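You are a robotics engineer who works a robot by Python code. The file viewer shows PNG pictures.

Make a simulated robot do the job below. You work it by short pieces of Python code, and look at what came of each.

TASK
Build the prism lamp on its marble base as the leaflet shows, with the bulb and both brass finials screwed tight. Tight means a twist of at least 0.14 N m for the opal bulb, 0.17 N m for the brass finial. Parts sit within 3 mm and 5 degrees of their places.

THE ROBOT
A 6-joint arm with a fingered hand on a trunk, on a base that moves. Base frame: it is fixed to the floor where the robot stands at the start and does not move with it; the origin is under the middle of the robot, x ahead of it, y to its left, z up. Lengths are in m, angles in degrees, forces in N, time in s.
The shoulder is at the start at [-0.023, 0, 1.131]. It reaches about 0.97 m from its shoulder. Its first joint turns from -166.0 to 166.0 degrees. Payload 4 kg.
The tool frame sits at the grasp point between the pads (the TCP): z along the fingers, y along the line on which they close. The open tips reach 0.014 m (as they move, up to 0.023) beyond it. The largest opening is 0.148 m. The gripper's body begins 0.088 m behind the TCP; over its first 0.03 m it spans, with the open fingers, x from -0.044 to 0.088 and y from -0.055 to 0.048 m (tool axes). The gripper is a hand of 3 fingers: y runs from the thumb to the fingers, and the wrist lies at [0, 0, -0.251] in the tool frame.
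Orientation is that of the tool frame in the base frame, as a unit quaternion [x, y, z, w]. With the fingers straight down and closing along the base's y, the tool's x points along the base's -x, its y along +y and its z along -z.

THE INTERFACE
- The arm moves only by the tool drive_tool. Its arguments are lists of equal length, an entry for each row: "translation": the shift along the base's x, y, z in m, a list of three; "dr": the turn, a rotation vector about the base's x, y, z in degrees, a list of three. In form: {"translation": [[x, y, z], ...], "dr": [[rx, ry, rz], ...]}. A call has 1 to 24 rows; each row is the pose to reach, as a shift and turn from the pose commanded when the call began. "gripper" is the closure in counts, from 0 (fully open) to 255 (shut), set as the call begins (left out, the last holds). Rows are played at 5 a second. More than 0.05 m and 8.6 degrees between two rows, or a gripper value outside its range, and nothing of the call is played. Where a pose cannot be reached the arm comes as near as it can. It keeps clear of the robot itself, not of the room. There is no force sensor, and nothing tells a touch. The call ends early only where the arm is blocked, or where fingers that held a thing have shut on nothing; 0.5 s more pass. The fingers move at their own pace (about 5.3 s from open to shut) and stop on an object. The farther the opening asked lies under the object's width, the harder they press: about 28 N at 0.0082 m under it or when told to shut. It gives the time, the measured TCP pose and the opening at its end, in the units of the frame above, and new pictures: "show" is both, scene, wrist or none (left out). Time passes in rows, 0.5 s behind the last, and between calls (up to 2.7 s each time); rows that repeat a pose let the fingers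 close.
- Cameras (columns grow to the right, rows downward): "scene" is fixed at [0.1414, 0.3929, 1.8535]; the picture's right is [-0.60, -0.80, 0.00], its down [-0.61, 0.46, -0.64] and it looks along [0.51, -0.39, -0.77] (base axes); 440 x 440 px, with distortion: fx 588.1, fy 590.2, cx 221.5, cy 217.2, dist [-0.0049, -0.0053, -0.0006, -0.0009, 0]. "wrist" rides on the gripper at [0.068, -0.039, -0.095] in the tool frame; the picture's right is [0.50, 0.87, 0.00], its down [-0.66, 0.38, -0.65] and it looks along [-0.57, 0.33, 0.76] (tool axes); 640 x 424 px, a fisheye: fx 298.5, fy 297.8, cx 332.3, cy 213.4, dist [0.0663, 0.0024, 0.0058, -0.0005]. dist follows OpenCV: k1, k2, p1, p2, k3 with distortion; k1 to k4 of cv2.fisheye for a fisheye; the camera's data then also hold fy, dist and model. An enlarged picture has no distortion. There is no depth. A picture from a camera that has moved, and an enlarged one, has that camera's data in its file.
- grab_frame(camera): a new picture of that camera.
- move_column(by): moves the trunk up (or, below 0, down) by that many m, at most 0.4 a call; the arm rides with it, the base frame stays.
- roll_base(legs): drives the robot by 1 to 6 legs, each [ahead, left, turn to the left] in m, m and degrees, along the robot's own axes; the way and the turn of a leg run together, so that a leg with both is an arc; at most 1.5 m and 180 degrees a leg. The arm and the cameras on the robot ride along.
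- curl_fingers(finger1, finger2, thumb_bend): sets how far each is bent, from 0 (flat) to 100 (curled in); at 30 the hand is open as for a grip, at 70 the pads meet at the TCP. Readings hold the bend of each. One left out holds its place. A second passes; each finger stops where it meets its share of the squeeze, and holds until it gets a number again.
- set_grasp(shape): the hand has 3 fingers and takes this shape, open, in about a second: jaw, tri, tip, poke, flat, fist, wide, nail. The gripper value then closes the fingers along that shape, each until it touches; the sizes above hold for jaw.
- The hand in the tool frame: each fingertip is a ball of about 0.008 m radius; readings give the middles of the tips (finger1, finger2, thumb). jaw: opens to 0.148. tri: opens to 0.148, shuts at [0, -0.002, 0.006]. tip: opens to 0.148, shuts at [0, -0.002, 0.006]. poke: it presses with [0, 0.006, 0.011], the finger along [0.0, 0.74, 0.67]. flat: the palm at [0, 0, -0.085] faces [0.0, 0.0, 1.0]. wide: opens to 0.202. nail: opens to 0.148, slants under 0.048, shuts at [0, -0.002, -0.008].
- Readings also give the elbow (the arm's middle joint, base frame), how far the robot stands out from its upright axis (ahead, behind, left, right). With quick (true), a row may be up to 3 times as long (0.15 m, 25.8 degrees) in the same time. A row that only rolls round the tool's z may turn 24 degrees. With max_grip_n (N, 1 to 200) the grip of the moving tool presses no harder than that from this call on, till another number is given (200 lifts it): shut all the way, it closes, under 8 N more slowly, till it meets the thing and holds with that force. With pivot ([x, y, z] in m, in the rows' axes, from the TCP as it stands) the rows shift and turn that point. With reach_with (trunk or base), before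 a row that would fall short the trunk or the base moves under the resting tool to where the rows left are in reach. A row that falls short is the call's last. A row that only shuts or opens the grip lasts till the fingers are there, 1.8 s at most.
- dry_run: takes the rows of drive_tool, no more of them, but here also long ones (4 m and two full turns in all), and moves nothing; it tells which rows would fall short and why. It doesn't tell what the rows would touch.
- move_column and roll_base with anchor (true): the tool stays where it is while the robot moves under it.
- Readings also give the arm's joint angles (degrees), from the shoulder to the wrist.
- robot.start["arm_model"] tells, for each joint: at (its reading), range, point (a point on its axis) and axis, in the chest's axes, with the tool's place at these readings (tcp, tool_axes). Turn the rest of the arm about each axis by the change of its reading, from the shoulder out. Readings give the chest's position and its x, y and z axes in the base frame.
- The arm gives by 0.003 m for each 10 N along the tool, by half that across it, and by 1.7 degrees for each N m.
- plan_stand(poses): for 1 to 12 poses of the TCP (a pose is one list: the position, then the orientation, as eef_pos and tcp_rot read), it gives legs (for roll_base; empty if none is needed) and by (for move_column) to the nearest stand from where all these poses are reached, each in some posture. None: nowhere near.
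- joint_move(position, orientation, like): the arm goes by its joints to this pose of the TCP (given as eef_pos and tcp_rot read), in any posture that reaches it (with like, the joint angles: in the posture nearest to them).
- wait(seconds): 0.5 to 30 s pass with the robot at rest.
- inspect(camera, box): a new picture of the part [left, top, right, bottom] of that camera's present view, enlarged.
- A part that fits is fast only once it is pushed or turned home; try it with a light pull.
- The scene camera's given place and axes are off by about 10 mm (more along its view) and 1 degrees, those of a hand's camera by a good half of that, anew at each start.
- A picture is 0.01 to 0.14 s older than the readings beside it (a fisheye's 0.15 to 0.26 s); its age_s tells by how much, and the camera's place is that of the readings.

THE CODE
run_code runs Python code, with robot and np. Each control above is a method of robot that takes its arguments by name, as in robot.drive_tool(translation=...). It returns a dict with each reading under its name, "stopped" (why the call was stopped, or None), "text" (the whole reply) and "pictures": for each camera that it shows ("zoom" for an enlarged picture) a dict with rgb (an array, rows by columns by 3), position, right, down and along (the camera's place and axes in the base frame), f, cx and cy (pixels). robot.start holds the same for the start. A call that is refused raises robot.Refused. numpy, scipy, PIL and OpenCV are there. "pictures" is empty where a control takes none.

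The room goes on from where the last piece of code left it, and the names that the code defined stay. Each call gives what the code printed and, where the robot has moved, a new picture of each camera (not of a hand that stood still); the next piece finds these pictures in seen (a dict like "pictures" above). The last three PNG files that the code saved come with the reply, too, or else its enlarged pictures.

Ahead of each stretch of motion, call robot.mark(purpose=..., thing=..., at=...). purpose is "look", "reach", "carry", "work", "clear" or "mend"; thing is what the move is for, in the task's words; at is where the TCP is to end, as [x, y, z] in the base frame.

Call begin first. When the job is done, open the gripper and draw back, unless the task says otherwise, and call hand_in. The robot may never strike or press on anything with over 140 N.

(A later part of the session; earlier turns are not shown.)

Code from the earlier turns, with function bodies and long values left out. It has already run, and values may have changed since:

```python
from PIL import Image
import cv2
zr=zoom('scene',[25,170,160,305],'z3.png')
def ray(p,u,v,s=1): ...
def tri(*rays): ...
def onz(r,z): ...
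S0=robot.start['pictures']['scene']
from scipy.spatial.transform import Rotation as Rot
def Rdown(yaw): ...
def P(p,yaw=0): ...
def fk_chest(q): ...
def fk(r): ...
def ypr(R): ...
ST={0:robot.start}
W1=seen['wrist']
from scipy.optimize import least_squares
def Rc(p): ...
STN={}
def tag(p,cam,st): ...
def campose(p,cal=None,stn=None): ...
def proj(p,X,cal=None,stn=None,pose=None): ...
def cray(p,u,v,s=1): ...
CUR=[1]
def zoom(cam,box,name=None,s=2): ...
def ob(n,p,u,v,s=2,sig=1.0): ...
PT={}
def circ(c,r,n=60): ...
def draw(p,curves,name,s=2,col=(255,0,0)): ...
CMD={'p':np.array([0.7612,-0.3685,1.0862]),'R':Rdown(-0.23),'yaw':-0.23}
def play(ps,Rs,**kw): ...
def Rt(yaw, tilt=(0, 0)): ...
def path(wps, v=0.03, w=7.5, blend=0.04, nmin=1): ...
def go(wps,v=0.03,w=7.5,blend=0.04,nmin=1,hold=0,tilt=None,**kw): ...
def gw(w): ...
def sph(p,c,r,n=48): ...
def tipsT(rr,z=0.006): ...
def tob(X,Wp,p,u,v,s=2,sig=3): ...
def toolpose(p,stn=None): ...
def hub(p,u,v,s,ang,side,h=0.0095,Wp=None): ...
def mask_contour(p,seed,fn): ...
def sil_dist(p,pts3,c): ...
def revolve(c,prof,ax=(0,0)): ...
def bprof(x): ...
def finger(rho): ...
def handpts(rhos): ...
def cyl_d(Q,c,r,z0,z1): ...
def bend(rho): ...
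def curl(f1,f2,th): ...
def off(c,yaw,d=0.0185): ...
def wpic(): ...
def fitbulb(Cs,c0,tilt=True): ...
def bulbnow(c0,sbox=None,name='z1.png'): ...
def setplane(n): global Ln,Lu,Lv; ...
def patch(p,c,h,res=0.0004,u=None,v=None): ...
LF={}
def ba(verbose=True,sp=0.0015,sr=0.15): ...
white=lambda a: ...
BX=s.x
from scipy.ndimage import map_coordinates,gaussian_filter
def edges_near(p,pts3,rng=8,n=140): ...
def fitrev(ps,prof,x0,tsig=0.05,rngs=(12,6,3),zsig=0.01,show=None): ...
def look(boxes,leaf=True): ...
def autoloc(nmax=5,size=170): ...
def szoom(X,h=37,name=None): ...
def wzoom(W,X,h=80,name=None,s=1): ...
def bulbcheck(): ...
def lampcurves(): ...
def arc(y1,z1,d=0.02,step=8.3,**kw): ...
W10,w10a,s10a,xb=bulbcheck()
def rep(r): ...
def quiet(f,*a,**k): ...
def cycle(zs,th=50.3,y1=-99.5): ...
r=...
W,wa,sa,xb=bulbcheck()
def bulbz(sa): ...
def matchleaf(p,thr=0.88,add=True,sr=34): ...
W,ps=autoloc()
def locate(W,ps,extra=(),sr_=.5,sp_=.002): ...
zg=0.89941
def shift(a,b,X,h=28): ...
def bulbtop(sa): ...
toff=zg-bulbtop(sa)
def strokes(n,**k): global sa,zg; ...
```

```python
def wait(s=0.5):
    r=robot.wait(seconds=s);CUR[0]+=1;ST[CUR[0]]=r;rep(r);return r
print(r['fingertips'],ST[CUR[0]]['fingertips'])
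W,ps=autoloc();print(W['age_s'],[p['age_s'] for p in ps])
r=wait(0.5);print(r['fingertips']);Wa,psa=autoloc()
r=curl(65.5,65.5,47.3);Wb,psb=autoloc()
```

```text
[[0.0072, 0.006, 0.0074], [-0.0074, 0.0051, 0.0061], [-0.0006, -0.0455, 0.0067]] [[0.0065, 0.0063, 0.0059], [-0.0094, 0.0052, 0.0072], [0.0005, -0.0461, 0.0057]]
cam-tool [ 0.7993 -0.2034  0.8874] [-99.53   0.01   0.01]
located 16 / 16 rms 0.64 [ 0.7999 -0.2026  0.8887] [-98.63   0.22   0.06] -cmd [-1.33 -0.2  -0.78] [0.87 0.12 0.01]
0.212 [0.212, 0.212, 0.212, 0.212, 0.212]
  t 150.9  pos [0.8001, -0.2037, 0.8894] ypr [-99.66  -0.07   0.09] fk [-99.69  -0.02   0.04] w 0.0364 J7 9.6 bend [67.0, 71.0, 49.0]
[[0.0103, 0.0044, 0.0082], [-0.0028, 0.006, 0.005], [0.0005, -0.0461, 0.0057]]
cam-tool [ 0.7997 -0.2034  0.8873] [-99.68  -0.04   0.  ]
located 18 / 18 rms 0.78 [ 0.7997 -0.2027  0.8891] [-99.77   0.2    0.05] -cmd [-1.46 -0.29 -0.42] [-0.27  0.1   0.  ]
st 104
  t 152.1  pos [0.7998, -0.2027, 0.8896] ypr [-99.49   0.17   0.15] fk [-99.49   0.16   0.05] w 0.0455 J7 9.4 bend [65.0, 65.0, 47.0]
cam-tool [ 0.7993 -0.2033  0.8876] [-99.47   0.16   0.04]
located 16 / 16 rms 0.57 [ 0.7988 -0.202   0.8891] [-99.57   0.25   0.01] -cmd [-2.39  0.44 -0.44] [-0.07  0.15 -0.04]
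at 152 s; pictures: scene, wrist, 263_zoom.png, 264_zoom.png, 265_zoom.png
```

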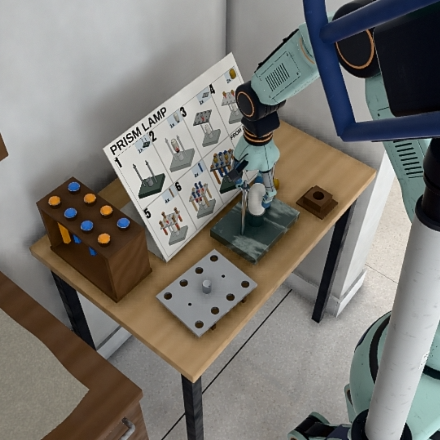

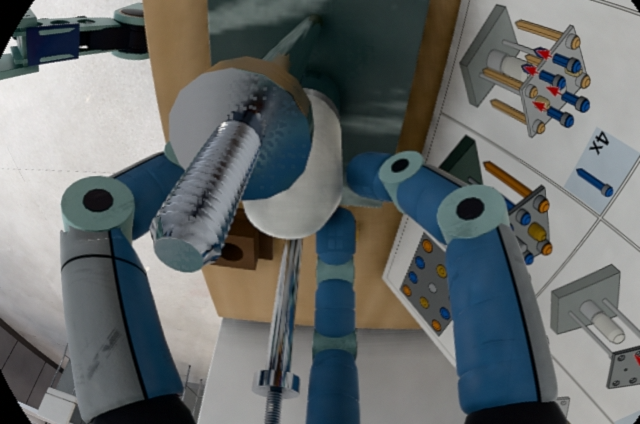

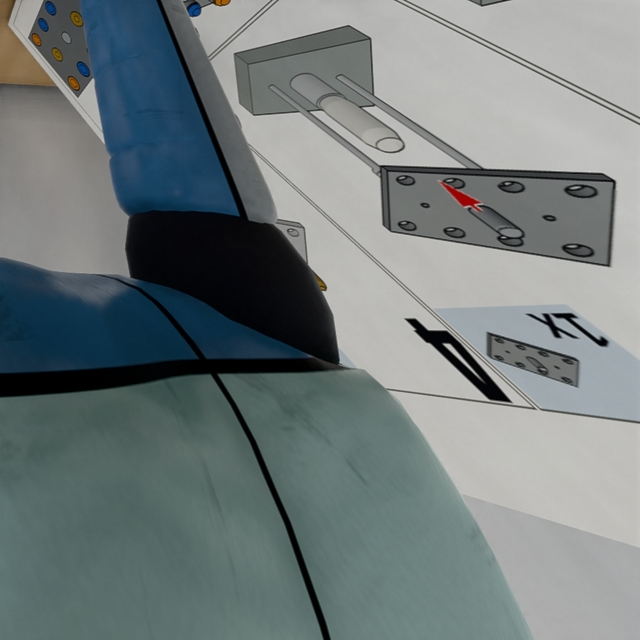

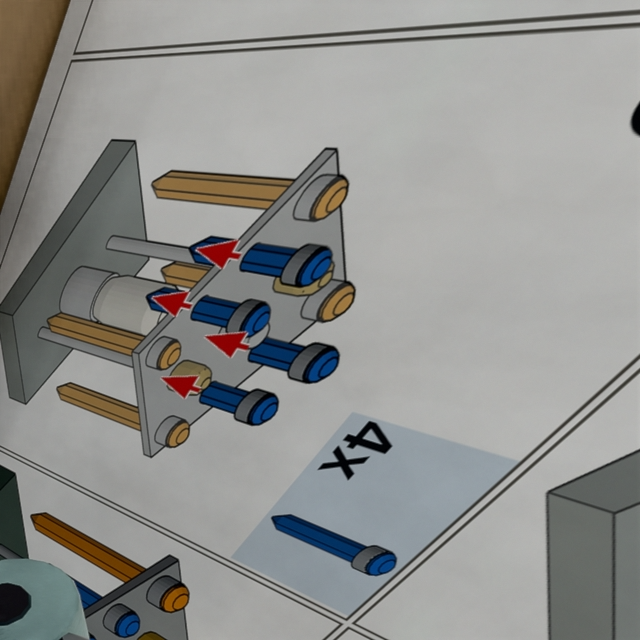

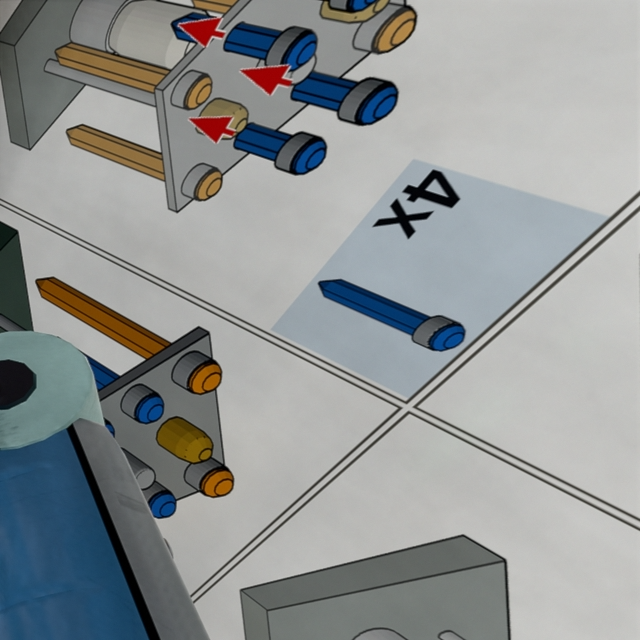

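```python
CC=PT['sock']+[0.0022,-0.0003,0]
ys=[-91.2,-83,-75.5,-70,-66.5,-66];ds=[0.0155,0.012,0.009,0.0065,0.005,0.005]
r=play([[*off(CC,y,d),0.8895] for y,d in zip(ys,ds)],[Rt(y,(0,0)) for y in ys],gripper=gw(0.056),max_grip_n=16);CMD['yaw']=-66
r=play([CMD['p']]*3,[CMD['R']]*3,gripper=255);print(r['fingertips'])
Wc,psc=autoloc();wc=zoom('wrist',[230,60,430,260],'z2.png');sc=szoom(PT['sock']+[0,0,.035],name='z1.png');print(shift(s10a,sc,PT['studL']-[0,0,.016]))
```

```text
st 105 cmd [ 0.7873 -0.1974  0.8895] [-66.   0.   0.]
  t 153.8  pos [0.7858, -0.1979, 0.889] ypr [-66.17   0.03  -0.16] fk [-66.08  -0.03  -0.08] w 0.055 J7 -23.5 bend [55.0, 55.0, 55.0]
  EXTRA ["joints allow a turn about the tool's z of: [190.0, -150.0]"]
st 106 cmd [ 0.7873 -0.1974  0.8895] [-66.   0.   0.]
  t 155.5  pos [0.7861, -0.1985, 0.8894] ypr [-66.33   0.1   -0.06] fk [-66.19   0.07  -0.02] w 0.0368 J7 -23.3 bend [62.0, 62.0, 58.0]
  EXTRA ["joints allow a turn about the tool's z of: [190.0, -150.0]"]
[[0.0202, 0.0108, 0.0044], [-0.0199, 0.0105, 0.0065], [-0.0007, -0.0292, 0.0062]]
cam-tool [ 0.7851 -0.1979  0.8879] [-66.17   0.16  -0.02]
located 16 / 16 rms 0.3 [ 0.7841 -0.1969  0.889 ] [-66.22   0.17   0.02] -cmd [-3.26  0.5  -0.45] [-0.22  0.17  0.02]
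[0.1 0. ]
at 156 s; pictures: scene, wrist, z2.png, z1.png
```

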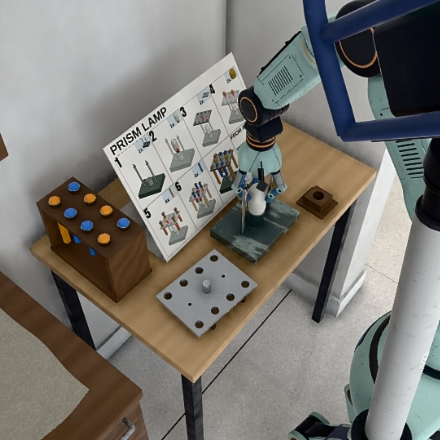

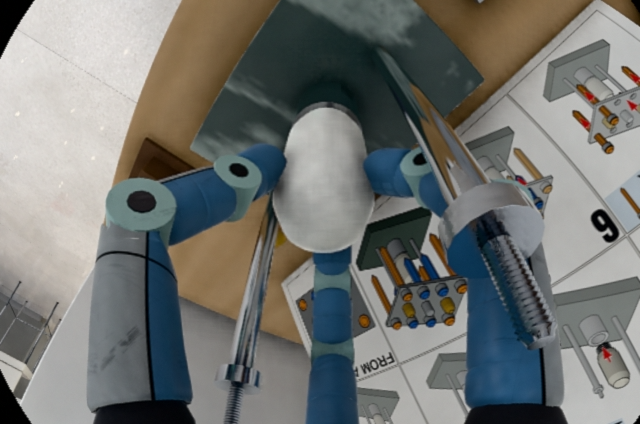

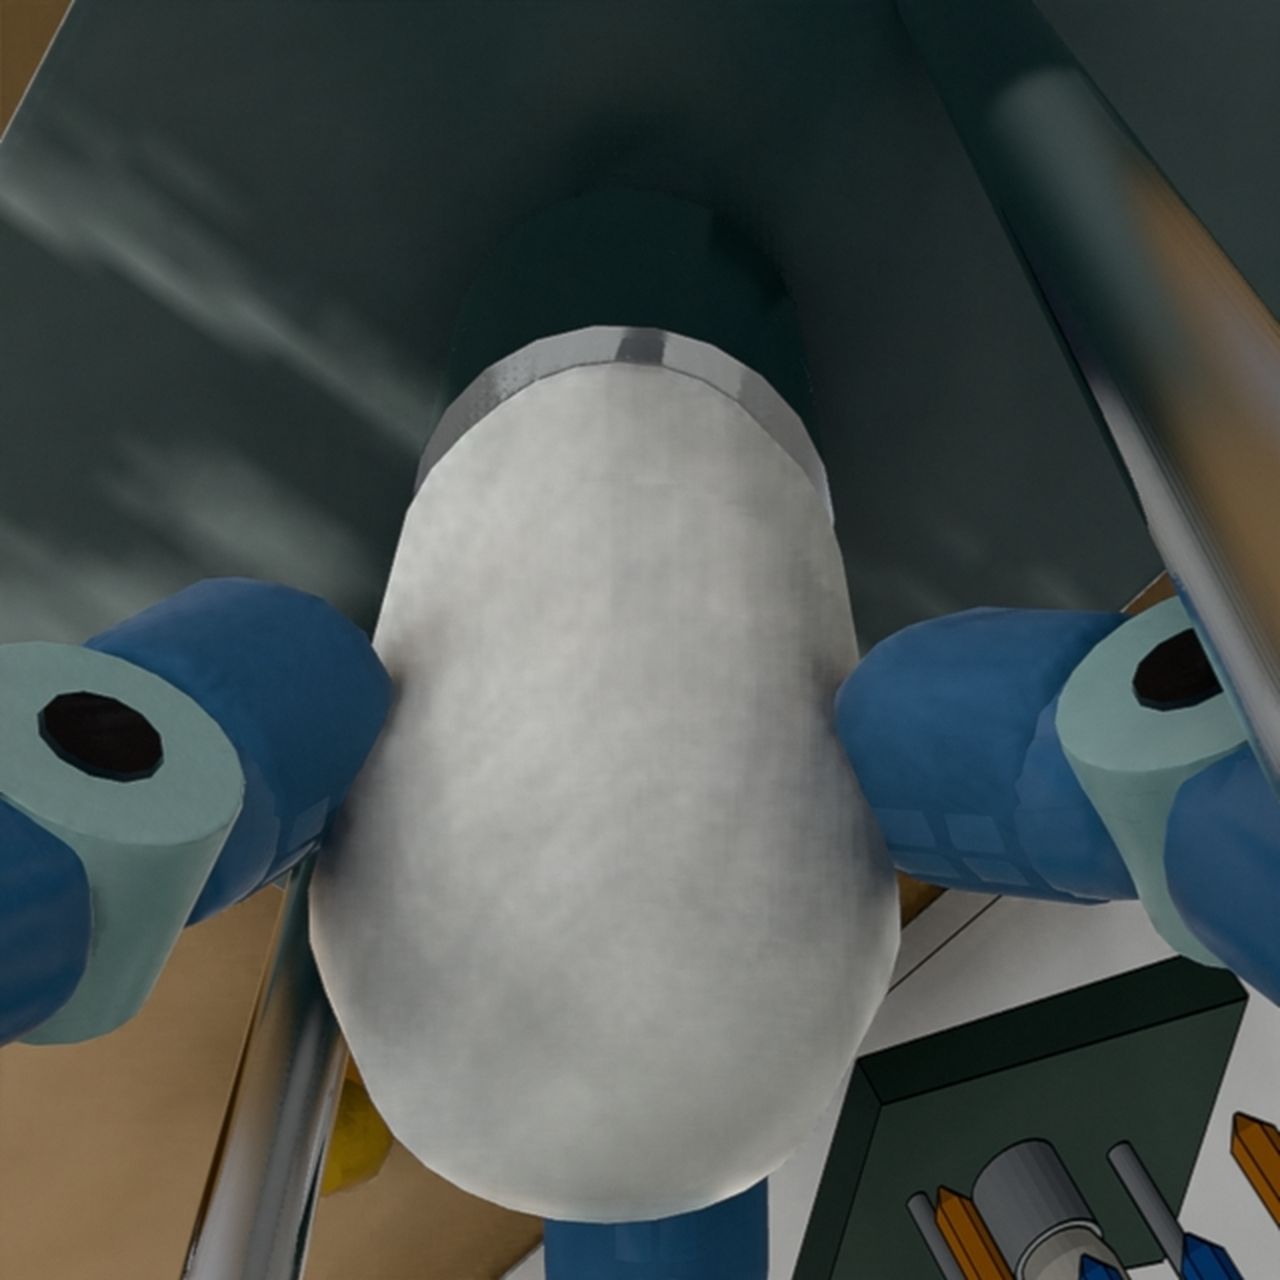

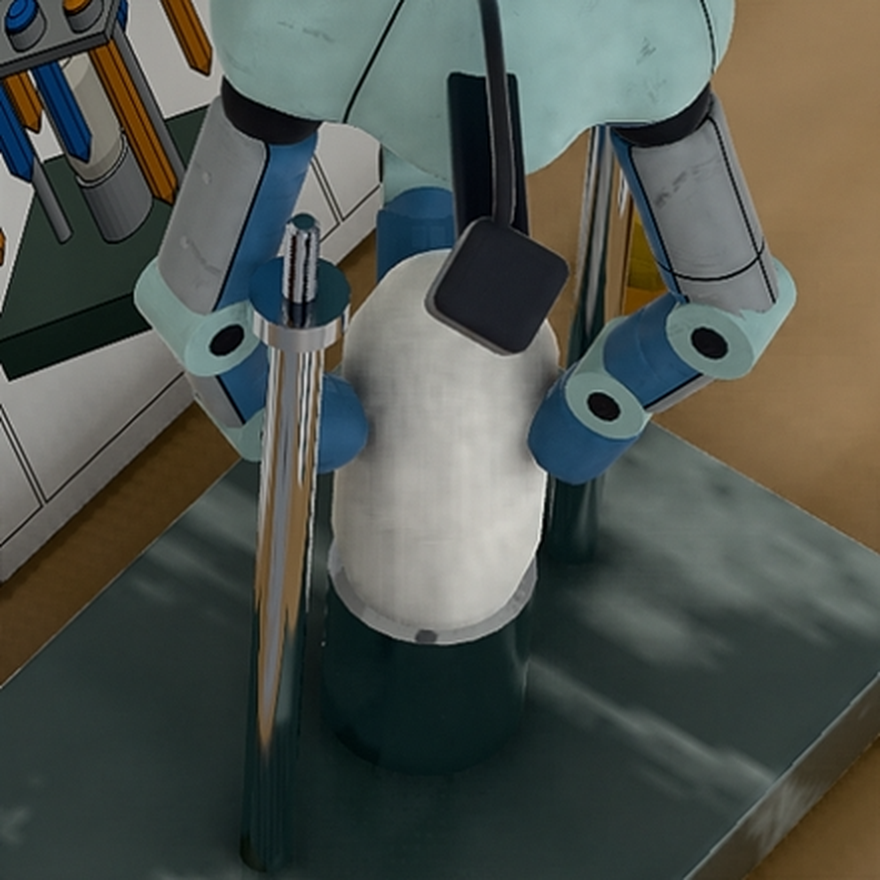

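```python
ys=[-69,-72.5,-76,-79.5,-82.5,-84,-84.5]
r=play([[*off(CC,y,.005),0.8895] for y in ys],[Rt(y,(0,0)) for y in ys]);CMD['yaw']=ys[-1];print(r['fingertips'])
Wd,psd=autoloc();wd=zoom('wrist',[230,60,430,260],'z2.png');sd_=szoom(PT['sock']+[0,0,.035],name='z1.png');print(shift(s10a,sd_,PT['studL']-[0,0,.016]),bulbz(sc),bulbz(sd_))
```

```text
st 107 cmd [ 0.7878 -0.1989  0.8895] [-84.5   0.    0. ]
  t 157.3  pos [0.786, -0.1986, 0.8883] ypr [-84.     0.07   0.25] fk [-84.03   0.15   0.09] w 0.0368 J7 -5.4 bend [62.0, 63.0, 58.0]
  EXTRA ["joints allow a turn about the tool's z of: [170.0, -160.0]"]
[[0.0218, 0.0099, 0.005], [-0.0183, 0.0125, 0.0048], [-0.0007, -0.0292, 0.0062]]
cam-tool [ 0.7871 -0.2001  0.8871] [-83.95   0.23  -0.04]
located 27 / 27 rms 0.51 [ 0.7853 -0.1987  0.8888] [-83.83   0.18  -0.01] -cmd [-2.5   0.24 -0.67] [ 0.67  0.18 -0.01]
[-0.1  0.3] 0.890683463115229 0.8906726716539887
at 157 s; pictures: scene, wrist, z2.png, z1.png
```

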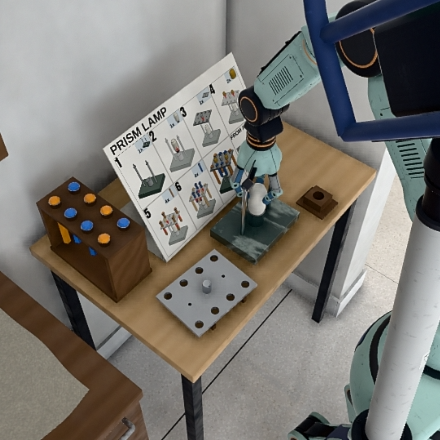

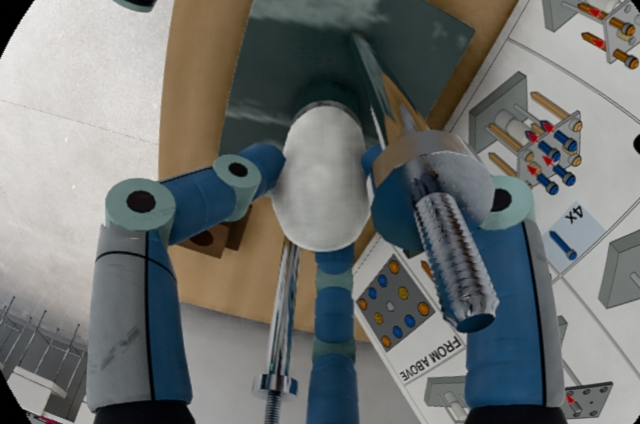

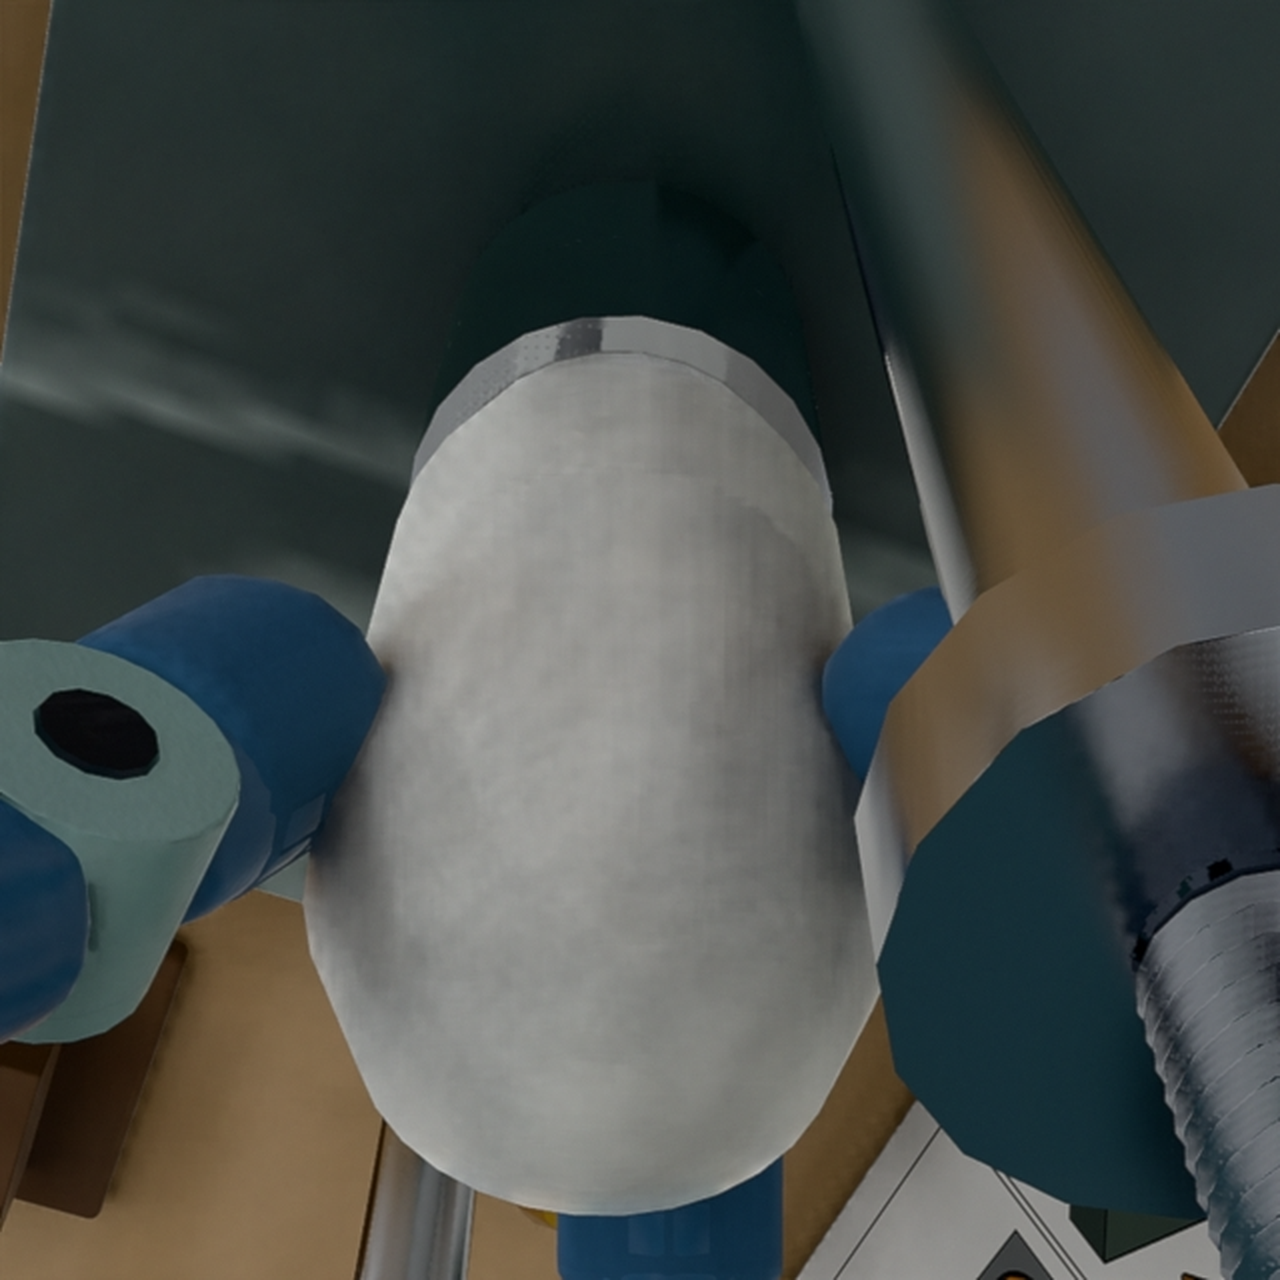

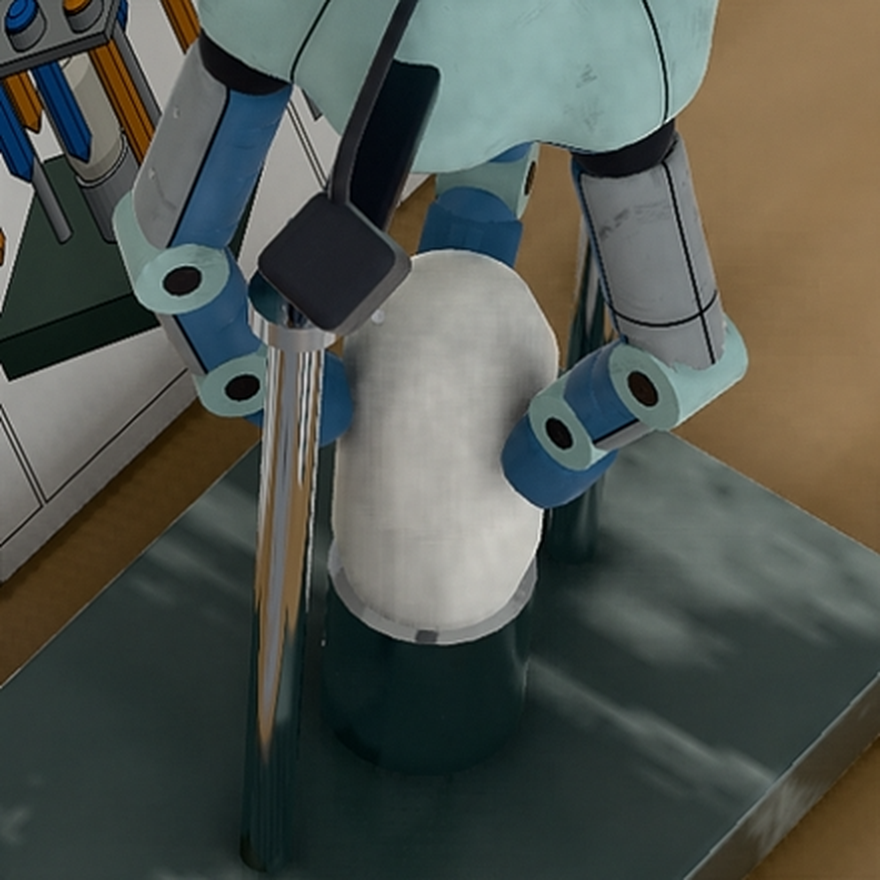

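```python
robot.mark(purpose='clear',thing='opal bulb',at=[0.785,-0.198,1.02])
r=play([CMD['p']]*2,[CMD['R']]*2,gripper=gw(0.056));print(r['fingertips'])
We,pse=autoloc();print('twist ~',(ypr(Rot.from_matrix(toolpose(Wd)[0]))[0]-ypr(Rot.from_matrix(toolpose(We)[0]))[0])/1.7)
se=szoom(PT['sock']+[0,0,.035]);print(bulbz(se))
# which parts of the table has no camera seen?
e_in=np.array([np.cos(np.radians(14.3)),np.sin(np.radians(14.3)),0]);e_l=np.array([-e_in[1],e_in[0],0])
def topview(p,z=0.78,res=0.001):
    a=np.arange(1.15,0.55,-res);b=np.arange(0.05,-0.8,-res);X=a[:,None,None]*e_in+b[None,:,None]*e_l+[0,0,z]
    uv=proj(p,X.reshape(-1,3)).reshape(len(a),len(b),2).astype(np.float32);return cv2.remap(p['rgb'],uv[...,0],uv[...,1],cv2.INTER_CUBIC)
Image.fromarray(np.vstack([topview(S0,0.767),topview(W1,0.767)])).save('z1.png')
```

```text
st 108 cmd [ 0.7878 -0.1989  0.8895] [-84.5   0.    0. ]
  t 158.5  pos [0.7861, -0.199, 0.8892] ypr [-84.41   0.     0.  ] fk [-84.41   0.07   0.04] w 0.0556 J7 -5.1 bend [55.0, 55.0, 55.0]
  EXTRA ["joints allow a turn about the tool's z of: [170.0, -160.0]"]
[[0.0316, 0.017, 0.0059], [-0.0313, 0.0179, 0.0062], [0.0003, -0.0354, 0.0065]]
cam-tool [ 0.7871 -0.199   0.8881] [-84.36   0.08   0.07]
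located 19 / 19 rms 0.46 [ 0.786  -0.1981  0.8893] [-84.36   0.19   0.02] -cmd [-1.78  0.85 -0.23] [0.14 0.19 0.02]
twist ~ 0.3117647058823536
0.8906933153899255
at 159 s; pictures: scene, wrist, z1.png
```

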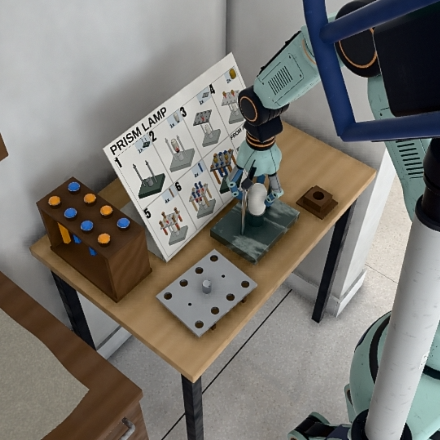

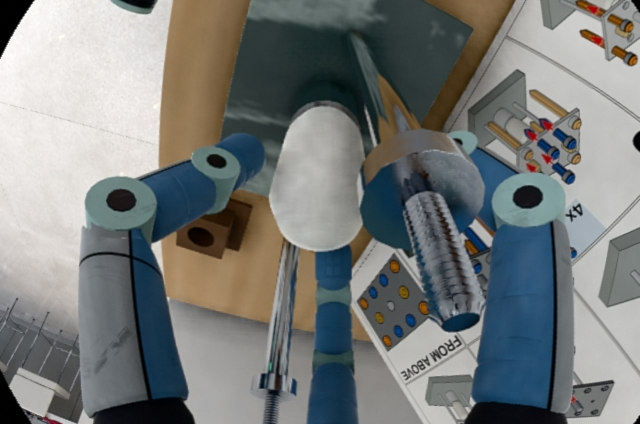

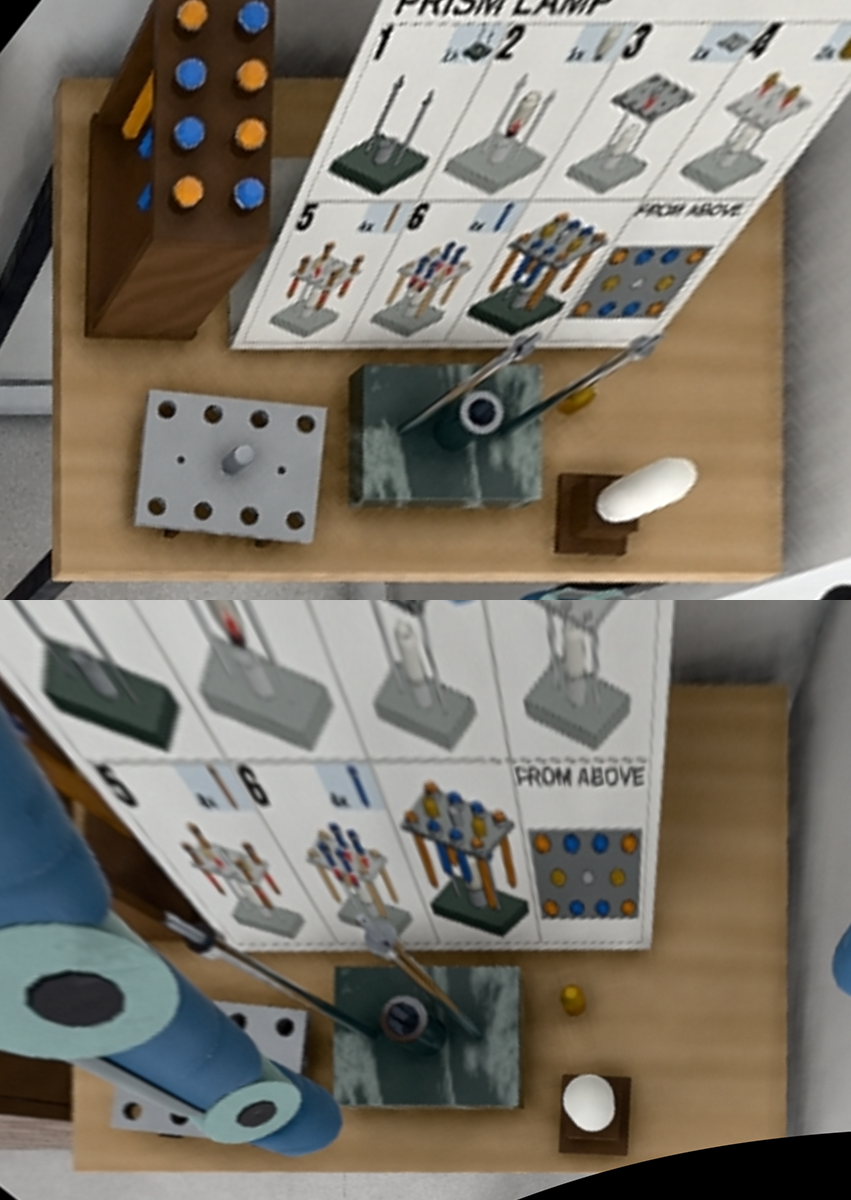

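```python
def TT(a,b,z=0): return a*e_in+b*e_l+[0,0,z]
t=TT(0.968,-0.27,1.088);p=CMD['p']
wp=[[p[0]-.001,p[1]+.0005,0.905,-78],[p[0]-.001,p[1]+.0005,0.995,-76],[p[0]+.03,p[1]+.015,1.085,-88],[*t,-116]]
rows=path(wp,v=0.03,blend=[.005,.02,.06]);n=len(rows)
fr=np.clip((rows[:,:3]@e_in-0.74)/(0.968-0.74),0,1);Rs=[Rt(x[3],-15*f*e_in[:2]) for x,f in zip(rows,fr)]
print(n,np.c_[rows[:,:3]@e_in,rows[:,2:]])
d=play(rows[:,:3],Rs,dry=True)
if 'fall short:' not in d['text']:
    robot.mark(purpose='look',thing='brass finial',at=list(t))
    r=play(rows[:,:3],Rs,gripper=gw(0.04));CMD['yaw']=-116
```

```text
17 [[   0.7138    0.8964  -81.6141]
 [   0.7134    0.9156  -77.765 ]
 [   0.7134    0.9444  -77.1237]
 [   0.7134    0.9733  -76.4824]
 [   0.7167    1.0019  -77.2267]
 [   0.7261    1.0291  -80.5429]
 [   0.7377    1.0552  -84.2674]
 [   0.7574    1.0746  -88.4043]
 [   0.7821    1.0839  -92.3121]
 [   0.8079    1.0858  -95.7157]
 [   0.8337    1.0862  -98.9874]
 [   0.8595    1.0865 -102.259 ]
 [   0.8854    1.0869 -105.5307]
 [   0.9112    1.0872 -108.8023]
 [   0.937     1.0876 -112.074 ]
 [   0.9577    1.0879 -114.6913]
 [   0.968     1.088  -116.    ]]
every row is in reach
fingertips at the last pose, as now bent (base frame): [[1.034, -0.003, 1.09], [1.009, -0.059, 1.08], [0.974, -0.007, 1.074]]
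st 109 cmd [ 1.0047 -0.0225  1.088 ] [-115.02  -14.37   -3.66]
  t 162.4  pos [1.0052, -0.0235, 1.089] ypr [-115.08  -14.36   -3.61] fk [-115.15  -14.25   -3.73] w 0.0395 J7 41.4 bend [59.0, 59.0, 59.0]
  EXTRA ["joints allow a turn about the tool's z of: [130.0, -210.0]"]
at 162 s; pictures: scene, wrist
```

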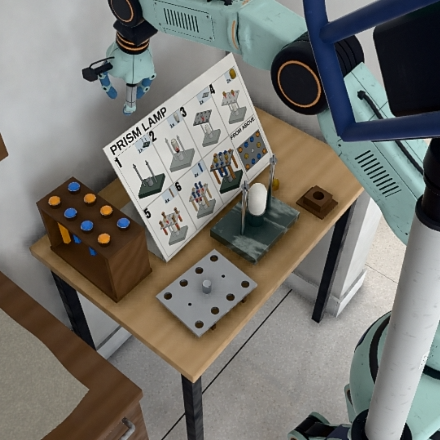

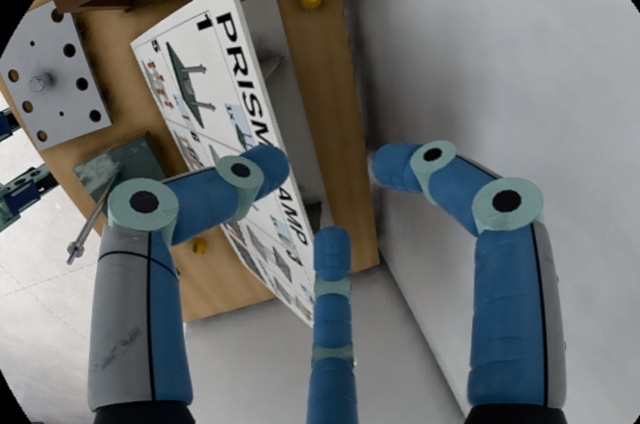

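```python
W11=wpic()
w11a=zoom('wrist',[250,0,370,110],'z1.png');w11b=zoom('wrist',[120,0,280,170],'z2.png');w11c=zoom('wrist',[0,0,130,150],'z3.png',1);w11d=zoom('wrist',[340,190,440,300])
locate(W11,[w11b])
```

```text
cam-tool [ 1.0036 -0.0234  1.0884] [-115.08  -14.47   -3.77]
located 17 / 17 rms 0.47 [ 1.0024 -0.0242  1.0887] [-114.74  -14.1    -3.65] -cmd [-2.28 -1.67  0.72] [0.28 0.27 0.01]
at 162 s; pictures: z1.png, z2.png, z3.png
```

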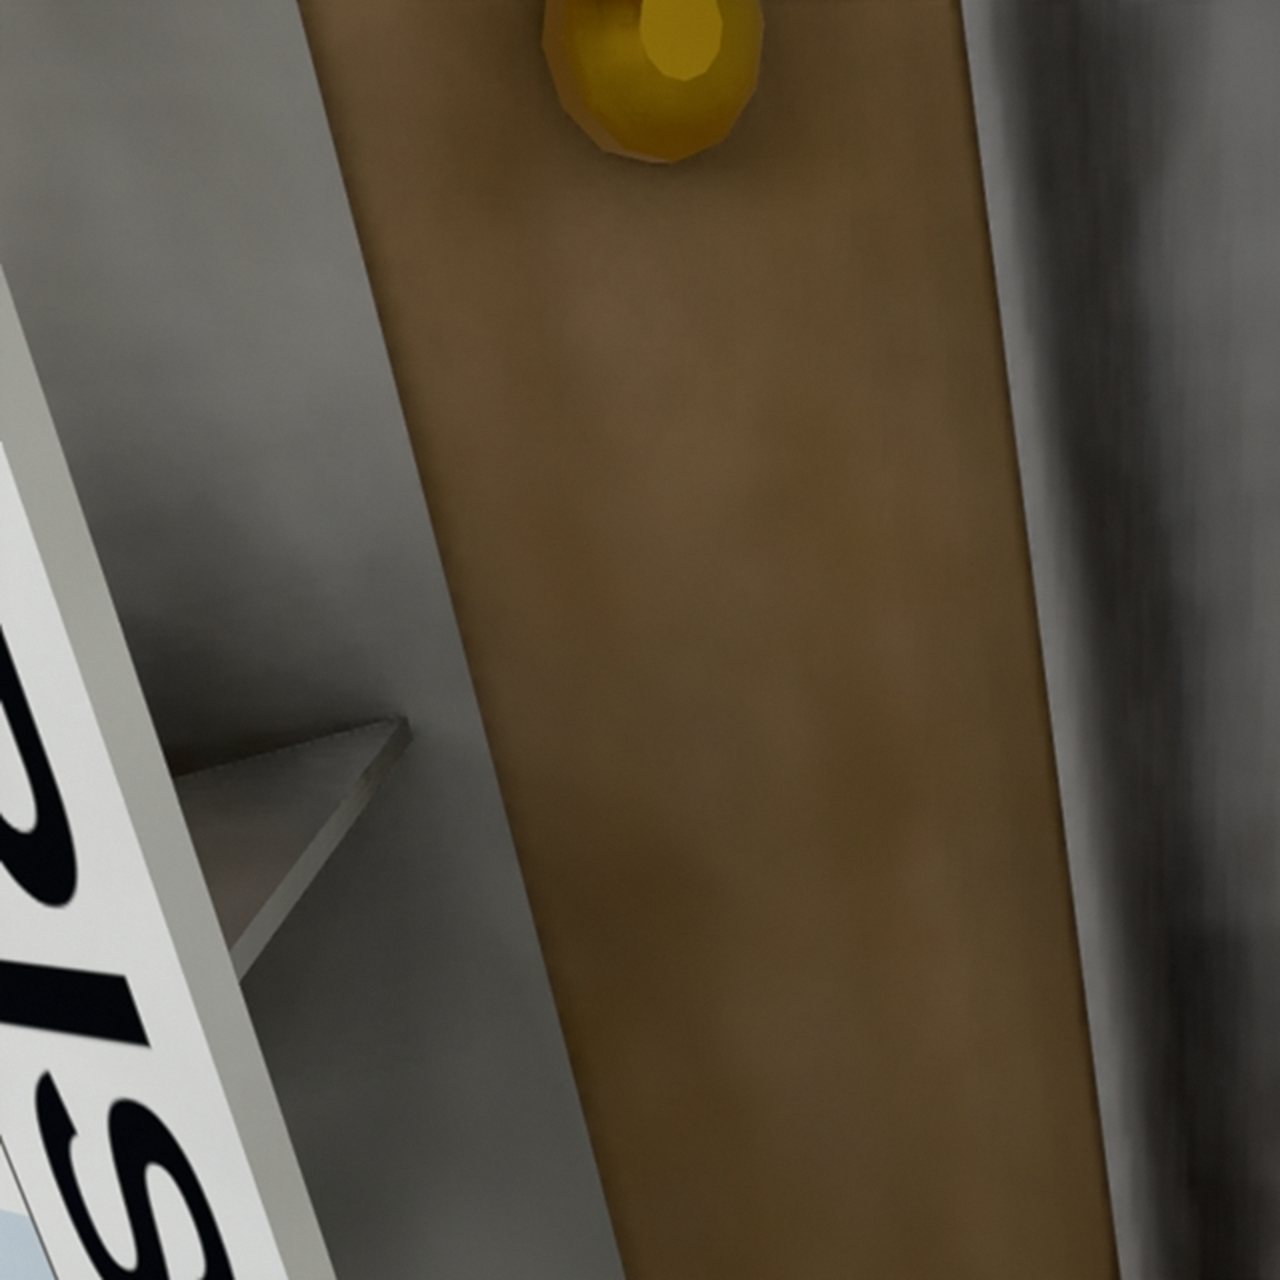

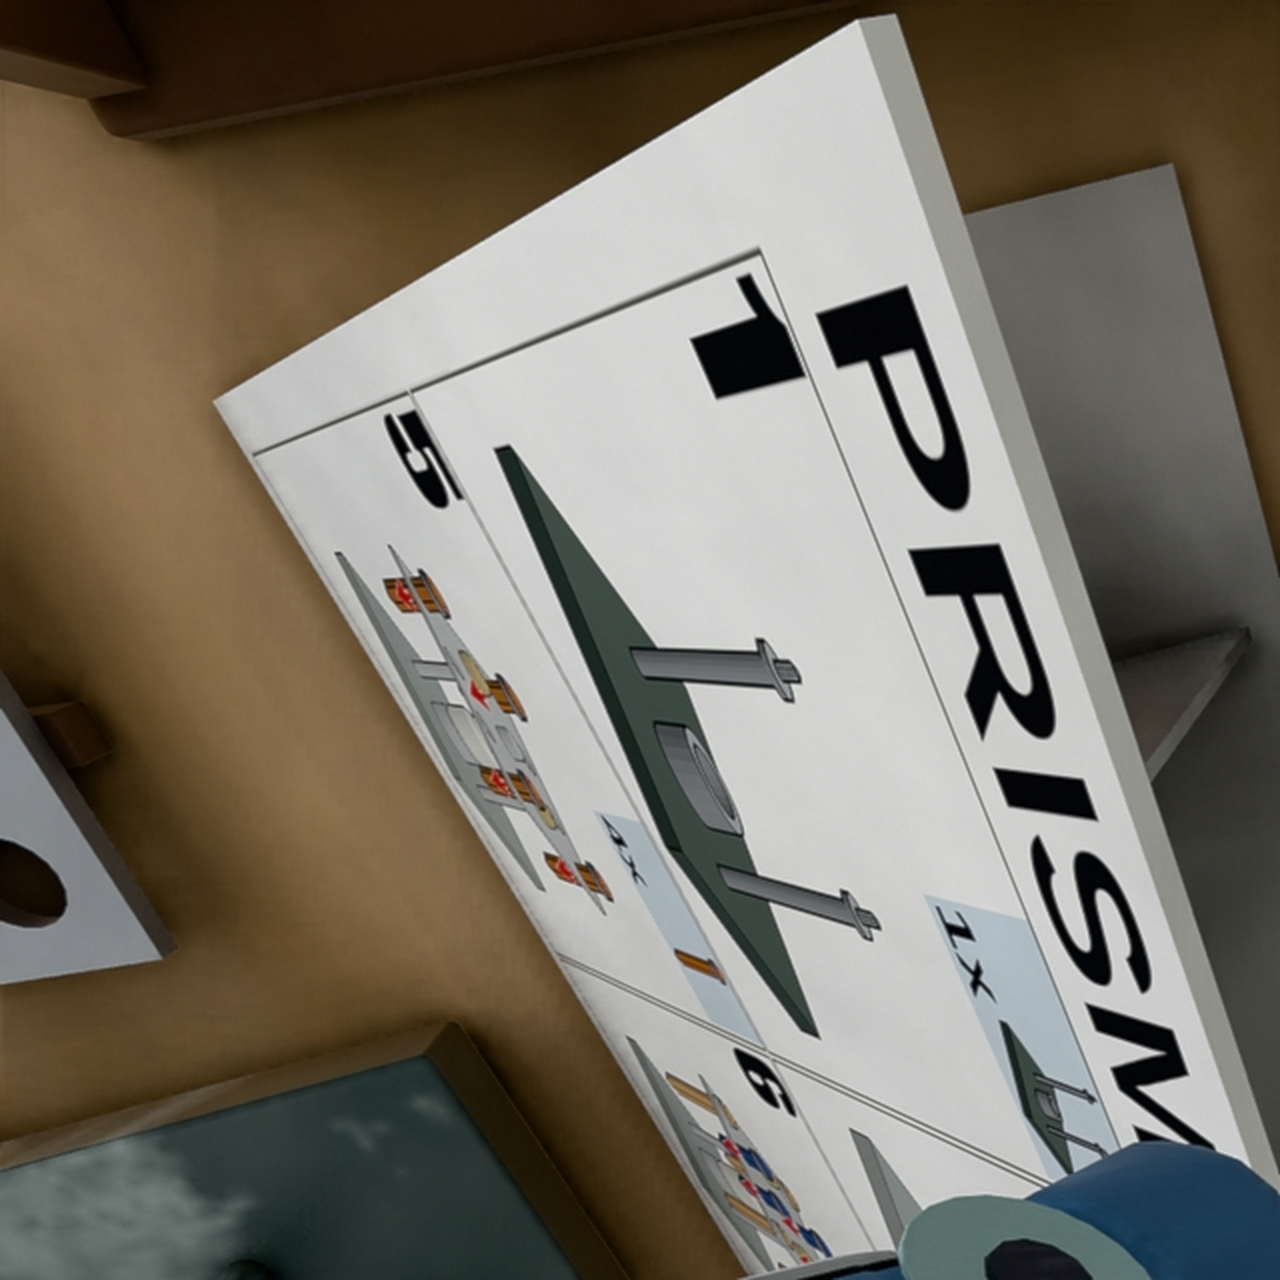

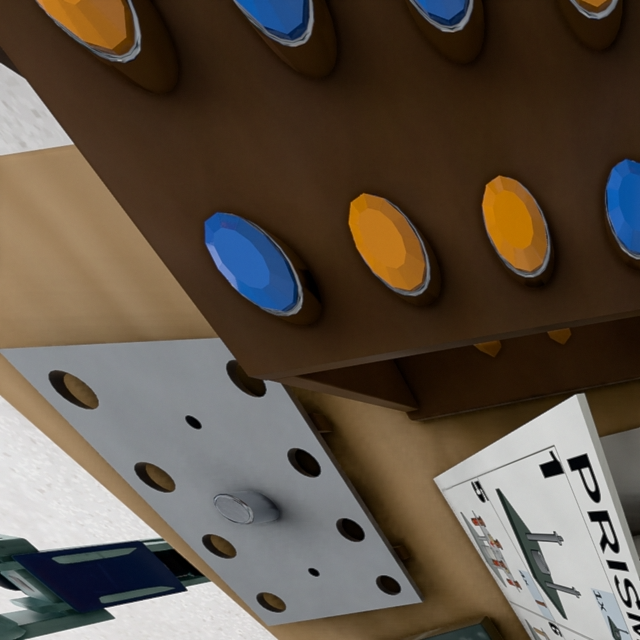

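```python
def tt(X): return np.round([X@e_in,X@e_l,X[2]],4)
F2=onz(cray(w11a,681,26,2),PT['fin'][2]);print('fin2',F2,tt(F2))
sl=zoom('scene',[80,130,154,204],'z3.png')
w11e=zoom('wrist',[60,0,420,40],'z1.png');w11f=zoom('wrist',[330,200,480,424],'z2.png',1)
Y0=np.mean([PT[n] for n in LF if n in PT],0)
def onleaf(r): o,d=r;return o+d*((Y0-o)@Ln)/(d@Ln)
print('leaf TL',tt(onleaf(cray(w11b,858,20,2))),'BL',tt(onleaf(cray(w11b,213,401,2))),'foot',tt(onz(cray(w11b,1173,164,2),0.769)))
print('table back',tt(onz(cray(w11a,962,0,2),0.767)),tt(onz(cray(w11a,1122,1279,2),0.767)))
RK={}
for n,a,b in [('b_r0',(639,334),(229,246)),('a_r1',(528,253),(377,234)),('a_r2',(421,175),(508,215))]:
    X,e=tri(cray(zr,*a,2),cray(w11c,*b));print(n,X,tt(X),np.round(e,4))
X,e=tri(cray(zr,779,380,2),cray(w11c,249,378));print('rack top FR',tt(X),e);zrack=X[2]
print([tt(onz(cray(zr,*uv,2),zrack)) for uv in [(541,581),(779,380),(72,215),(311,42)]])
print('rack base',tt(onz(cray(w11b,112,135,2),0.772)),tt(onz(cray(w11b,850,3,2),0.772)))
```

```text
fin2 [1.0508 0.064  0.7879] [ 1.0341 -0.1975  0.7879]
leaf TL [ 0.95   -0.1801  1.026 ] BL [ 0.8009 -0.1806  0.7674] foot [ 0.9923 -0.18    0.769 ]
table back [ 1.0744 -0.2016  0.767 ] [ 1.0742 -0.3671  0.767 ]
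b_r0 [0.8471 0.0975 0.9403] [ 0.8449 -0.1147  0.9403] [0.001 0.001]
a_r1 [0.8961 0.1077 0.9393] [ 0.8949 -0.117   0.9393] [0.0004 0.0004]
a_r2 [0.9443 0.1187 0.9395] [ 0.9443 -0.1182  0.9395] [0.0004 0.0004]
rack top FR [ 0.8107 -0.1398  0.9209] [np.float64(0.0003231574896480582), np.float64(0.00032315748964804154)]
[array([ 0.813 , -0.0399,  0.9209]), array([ 0.8108, -0.1395,  0.9209]), array([ 1.0319, -0.0456,  0.9209]), array([ 1.0299, -0.1452,  0.9209])]
rack base [ 0.8118 -0.144   0.772 ] [ 0.9415 -0.1484  0.772 ]
at 162 s; pictures: z3.png, z1.png, z2.png
```

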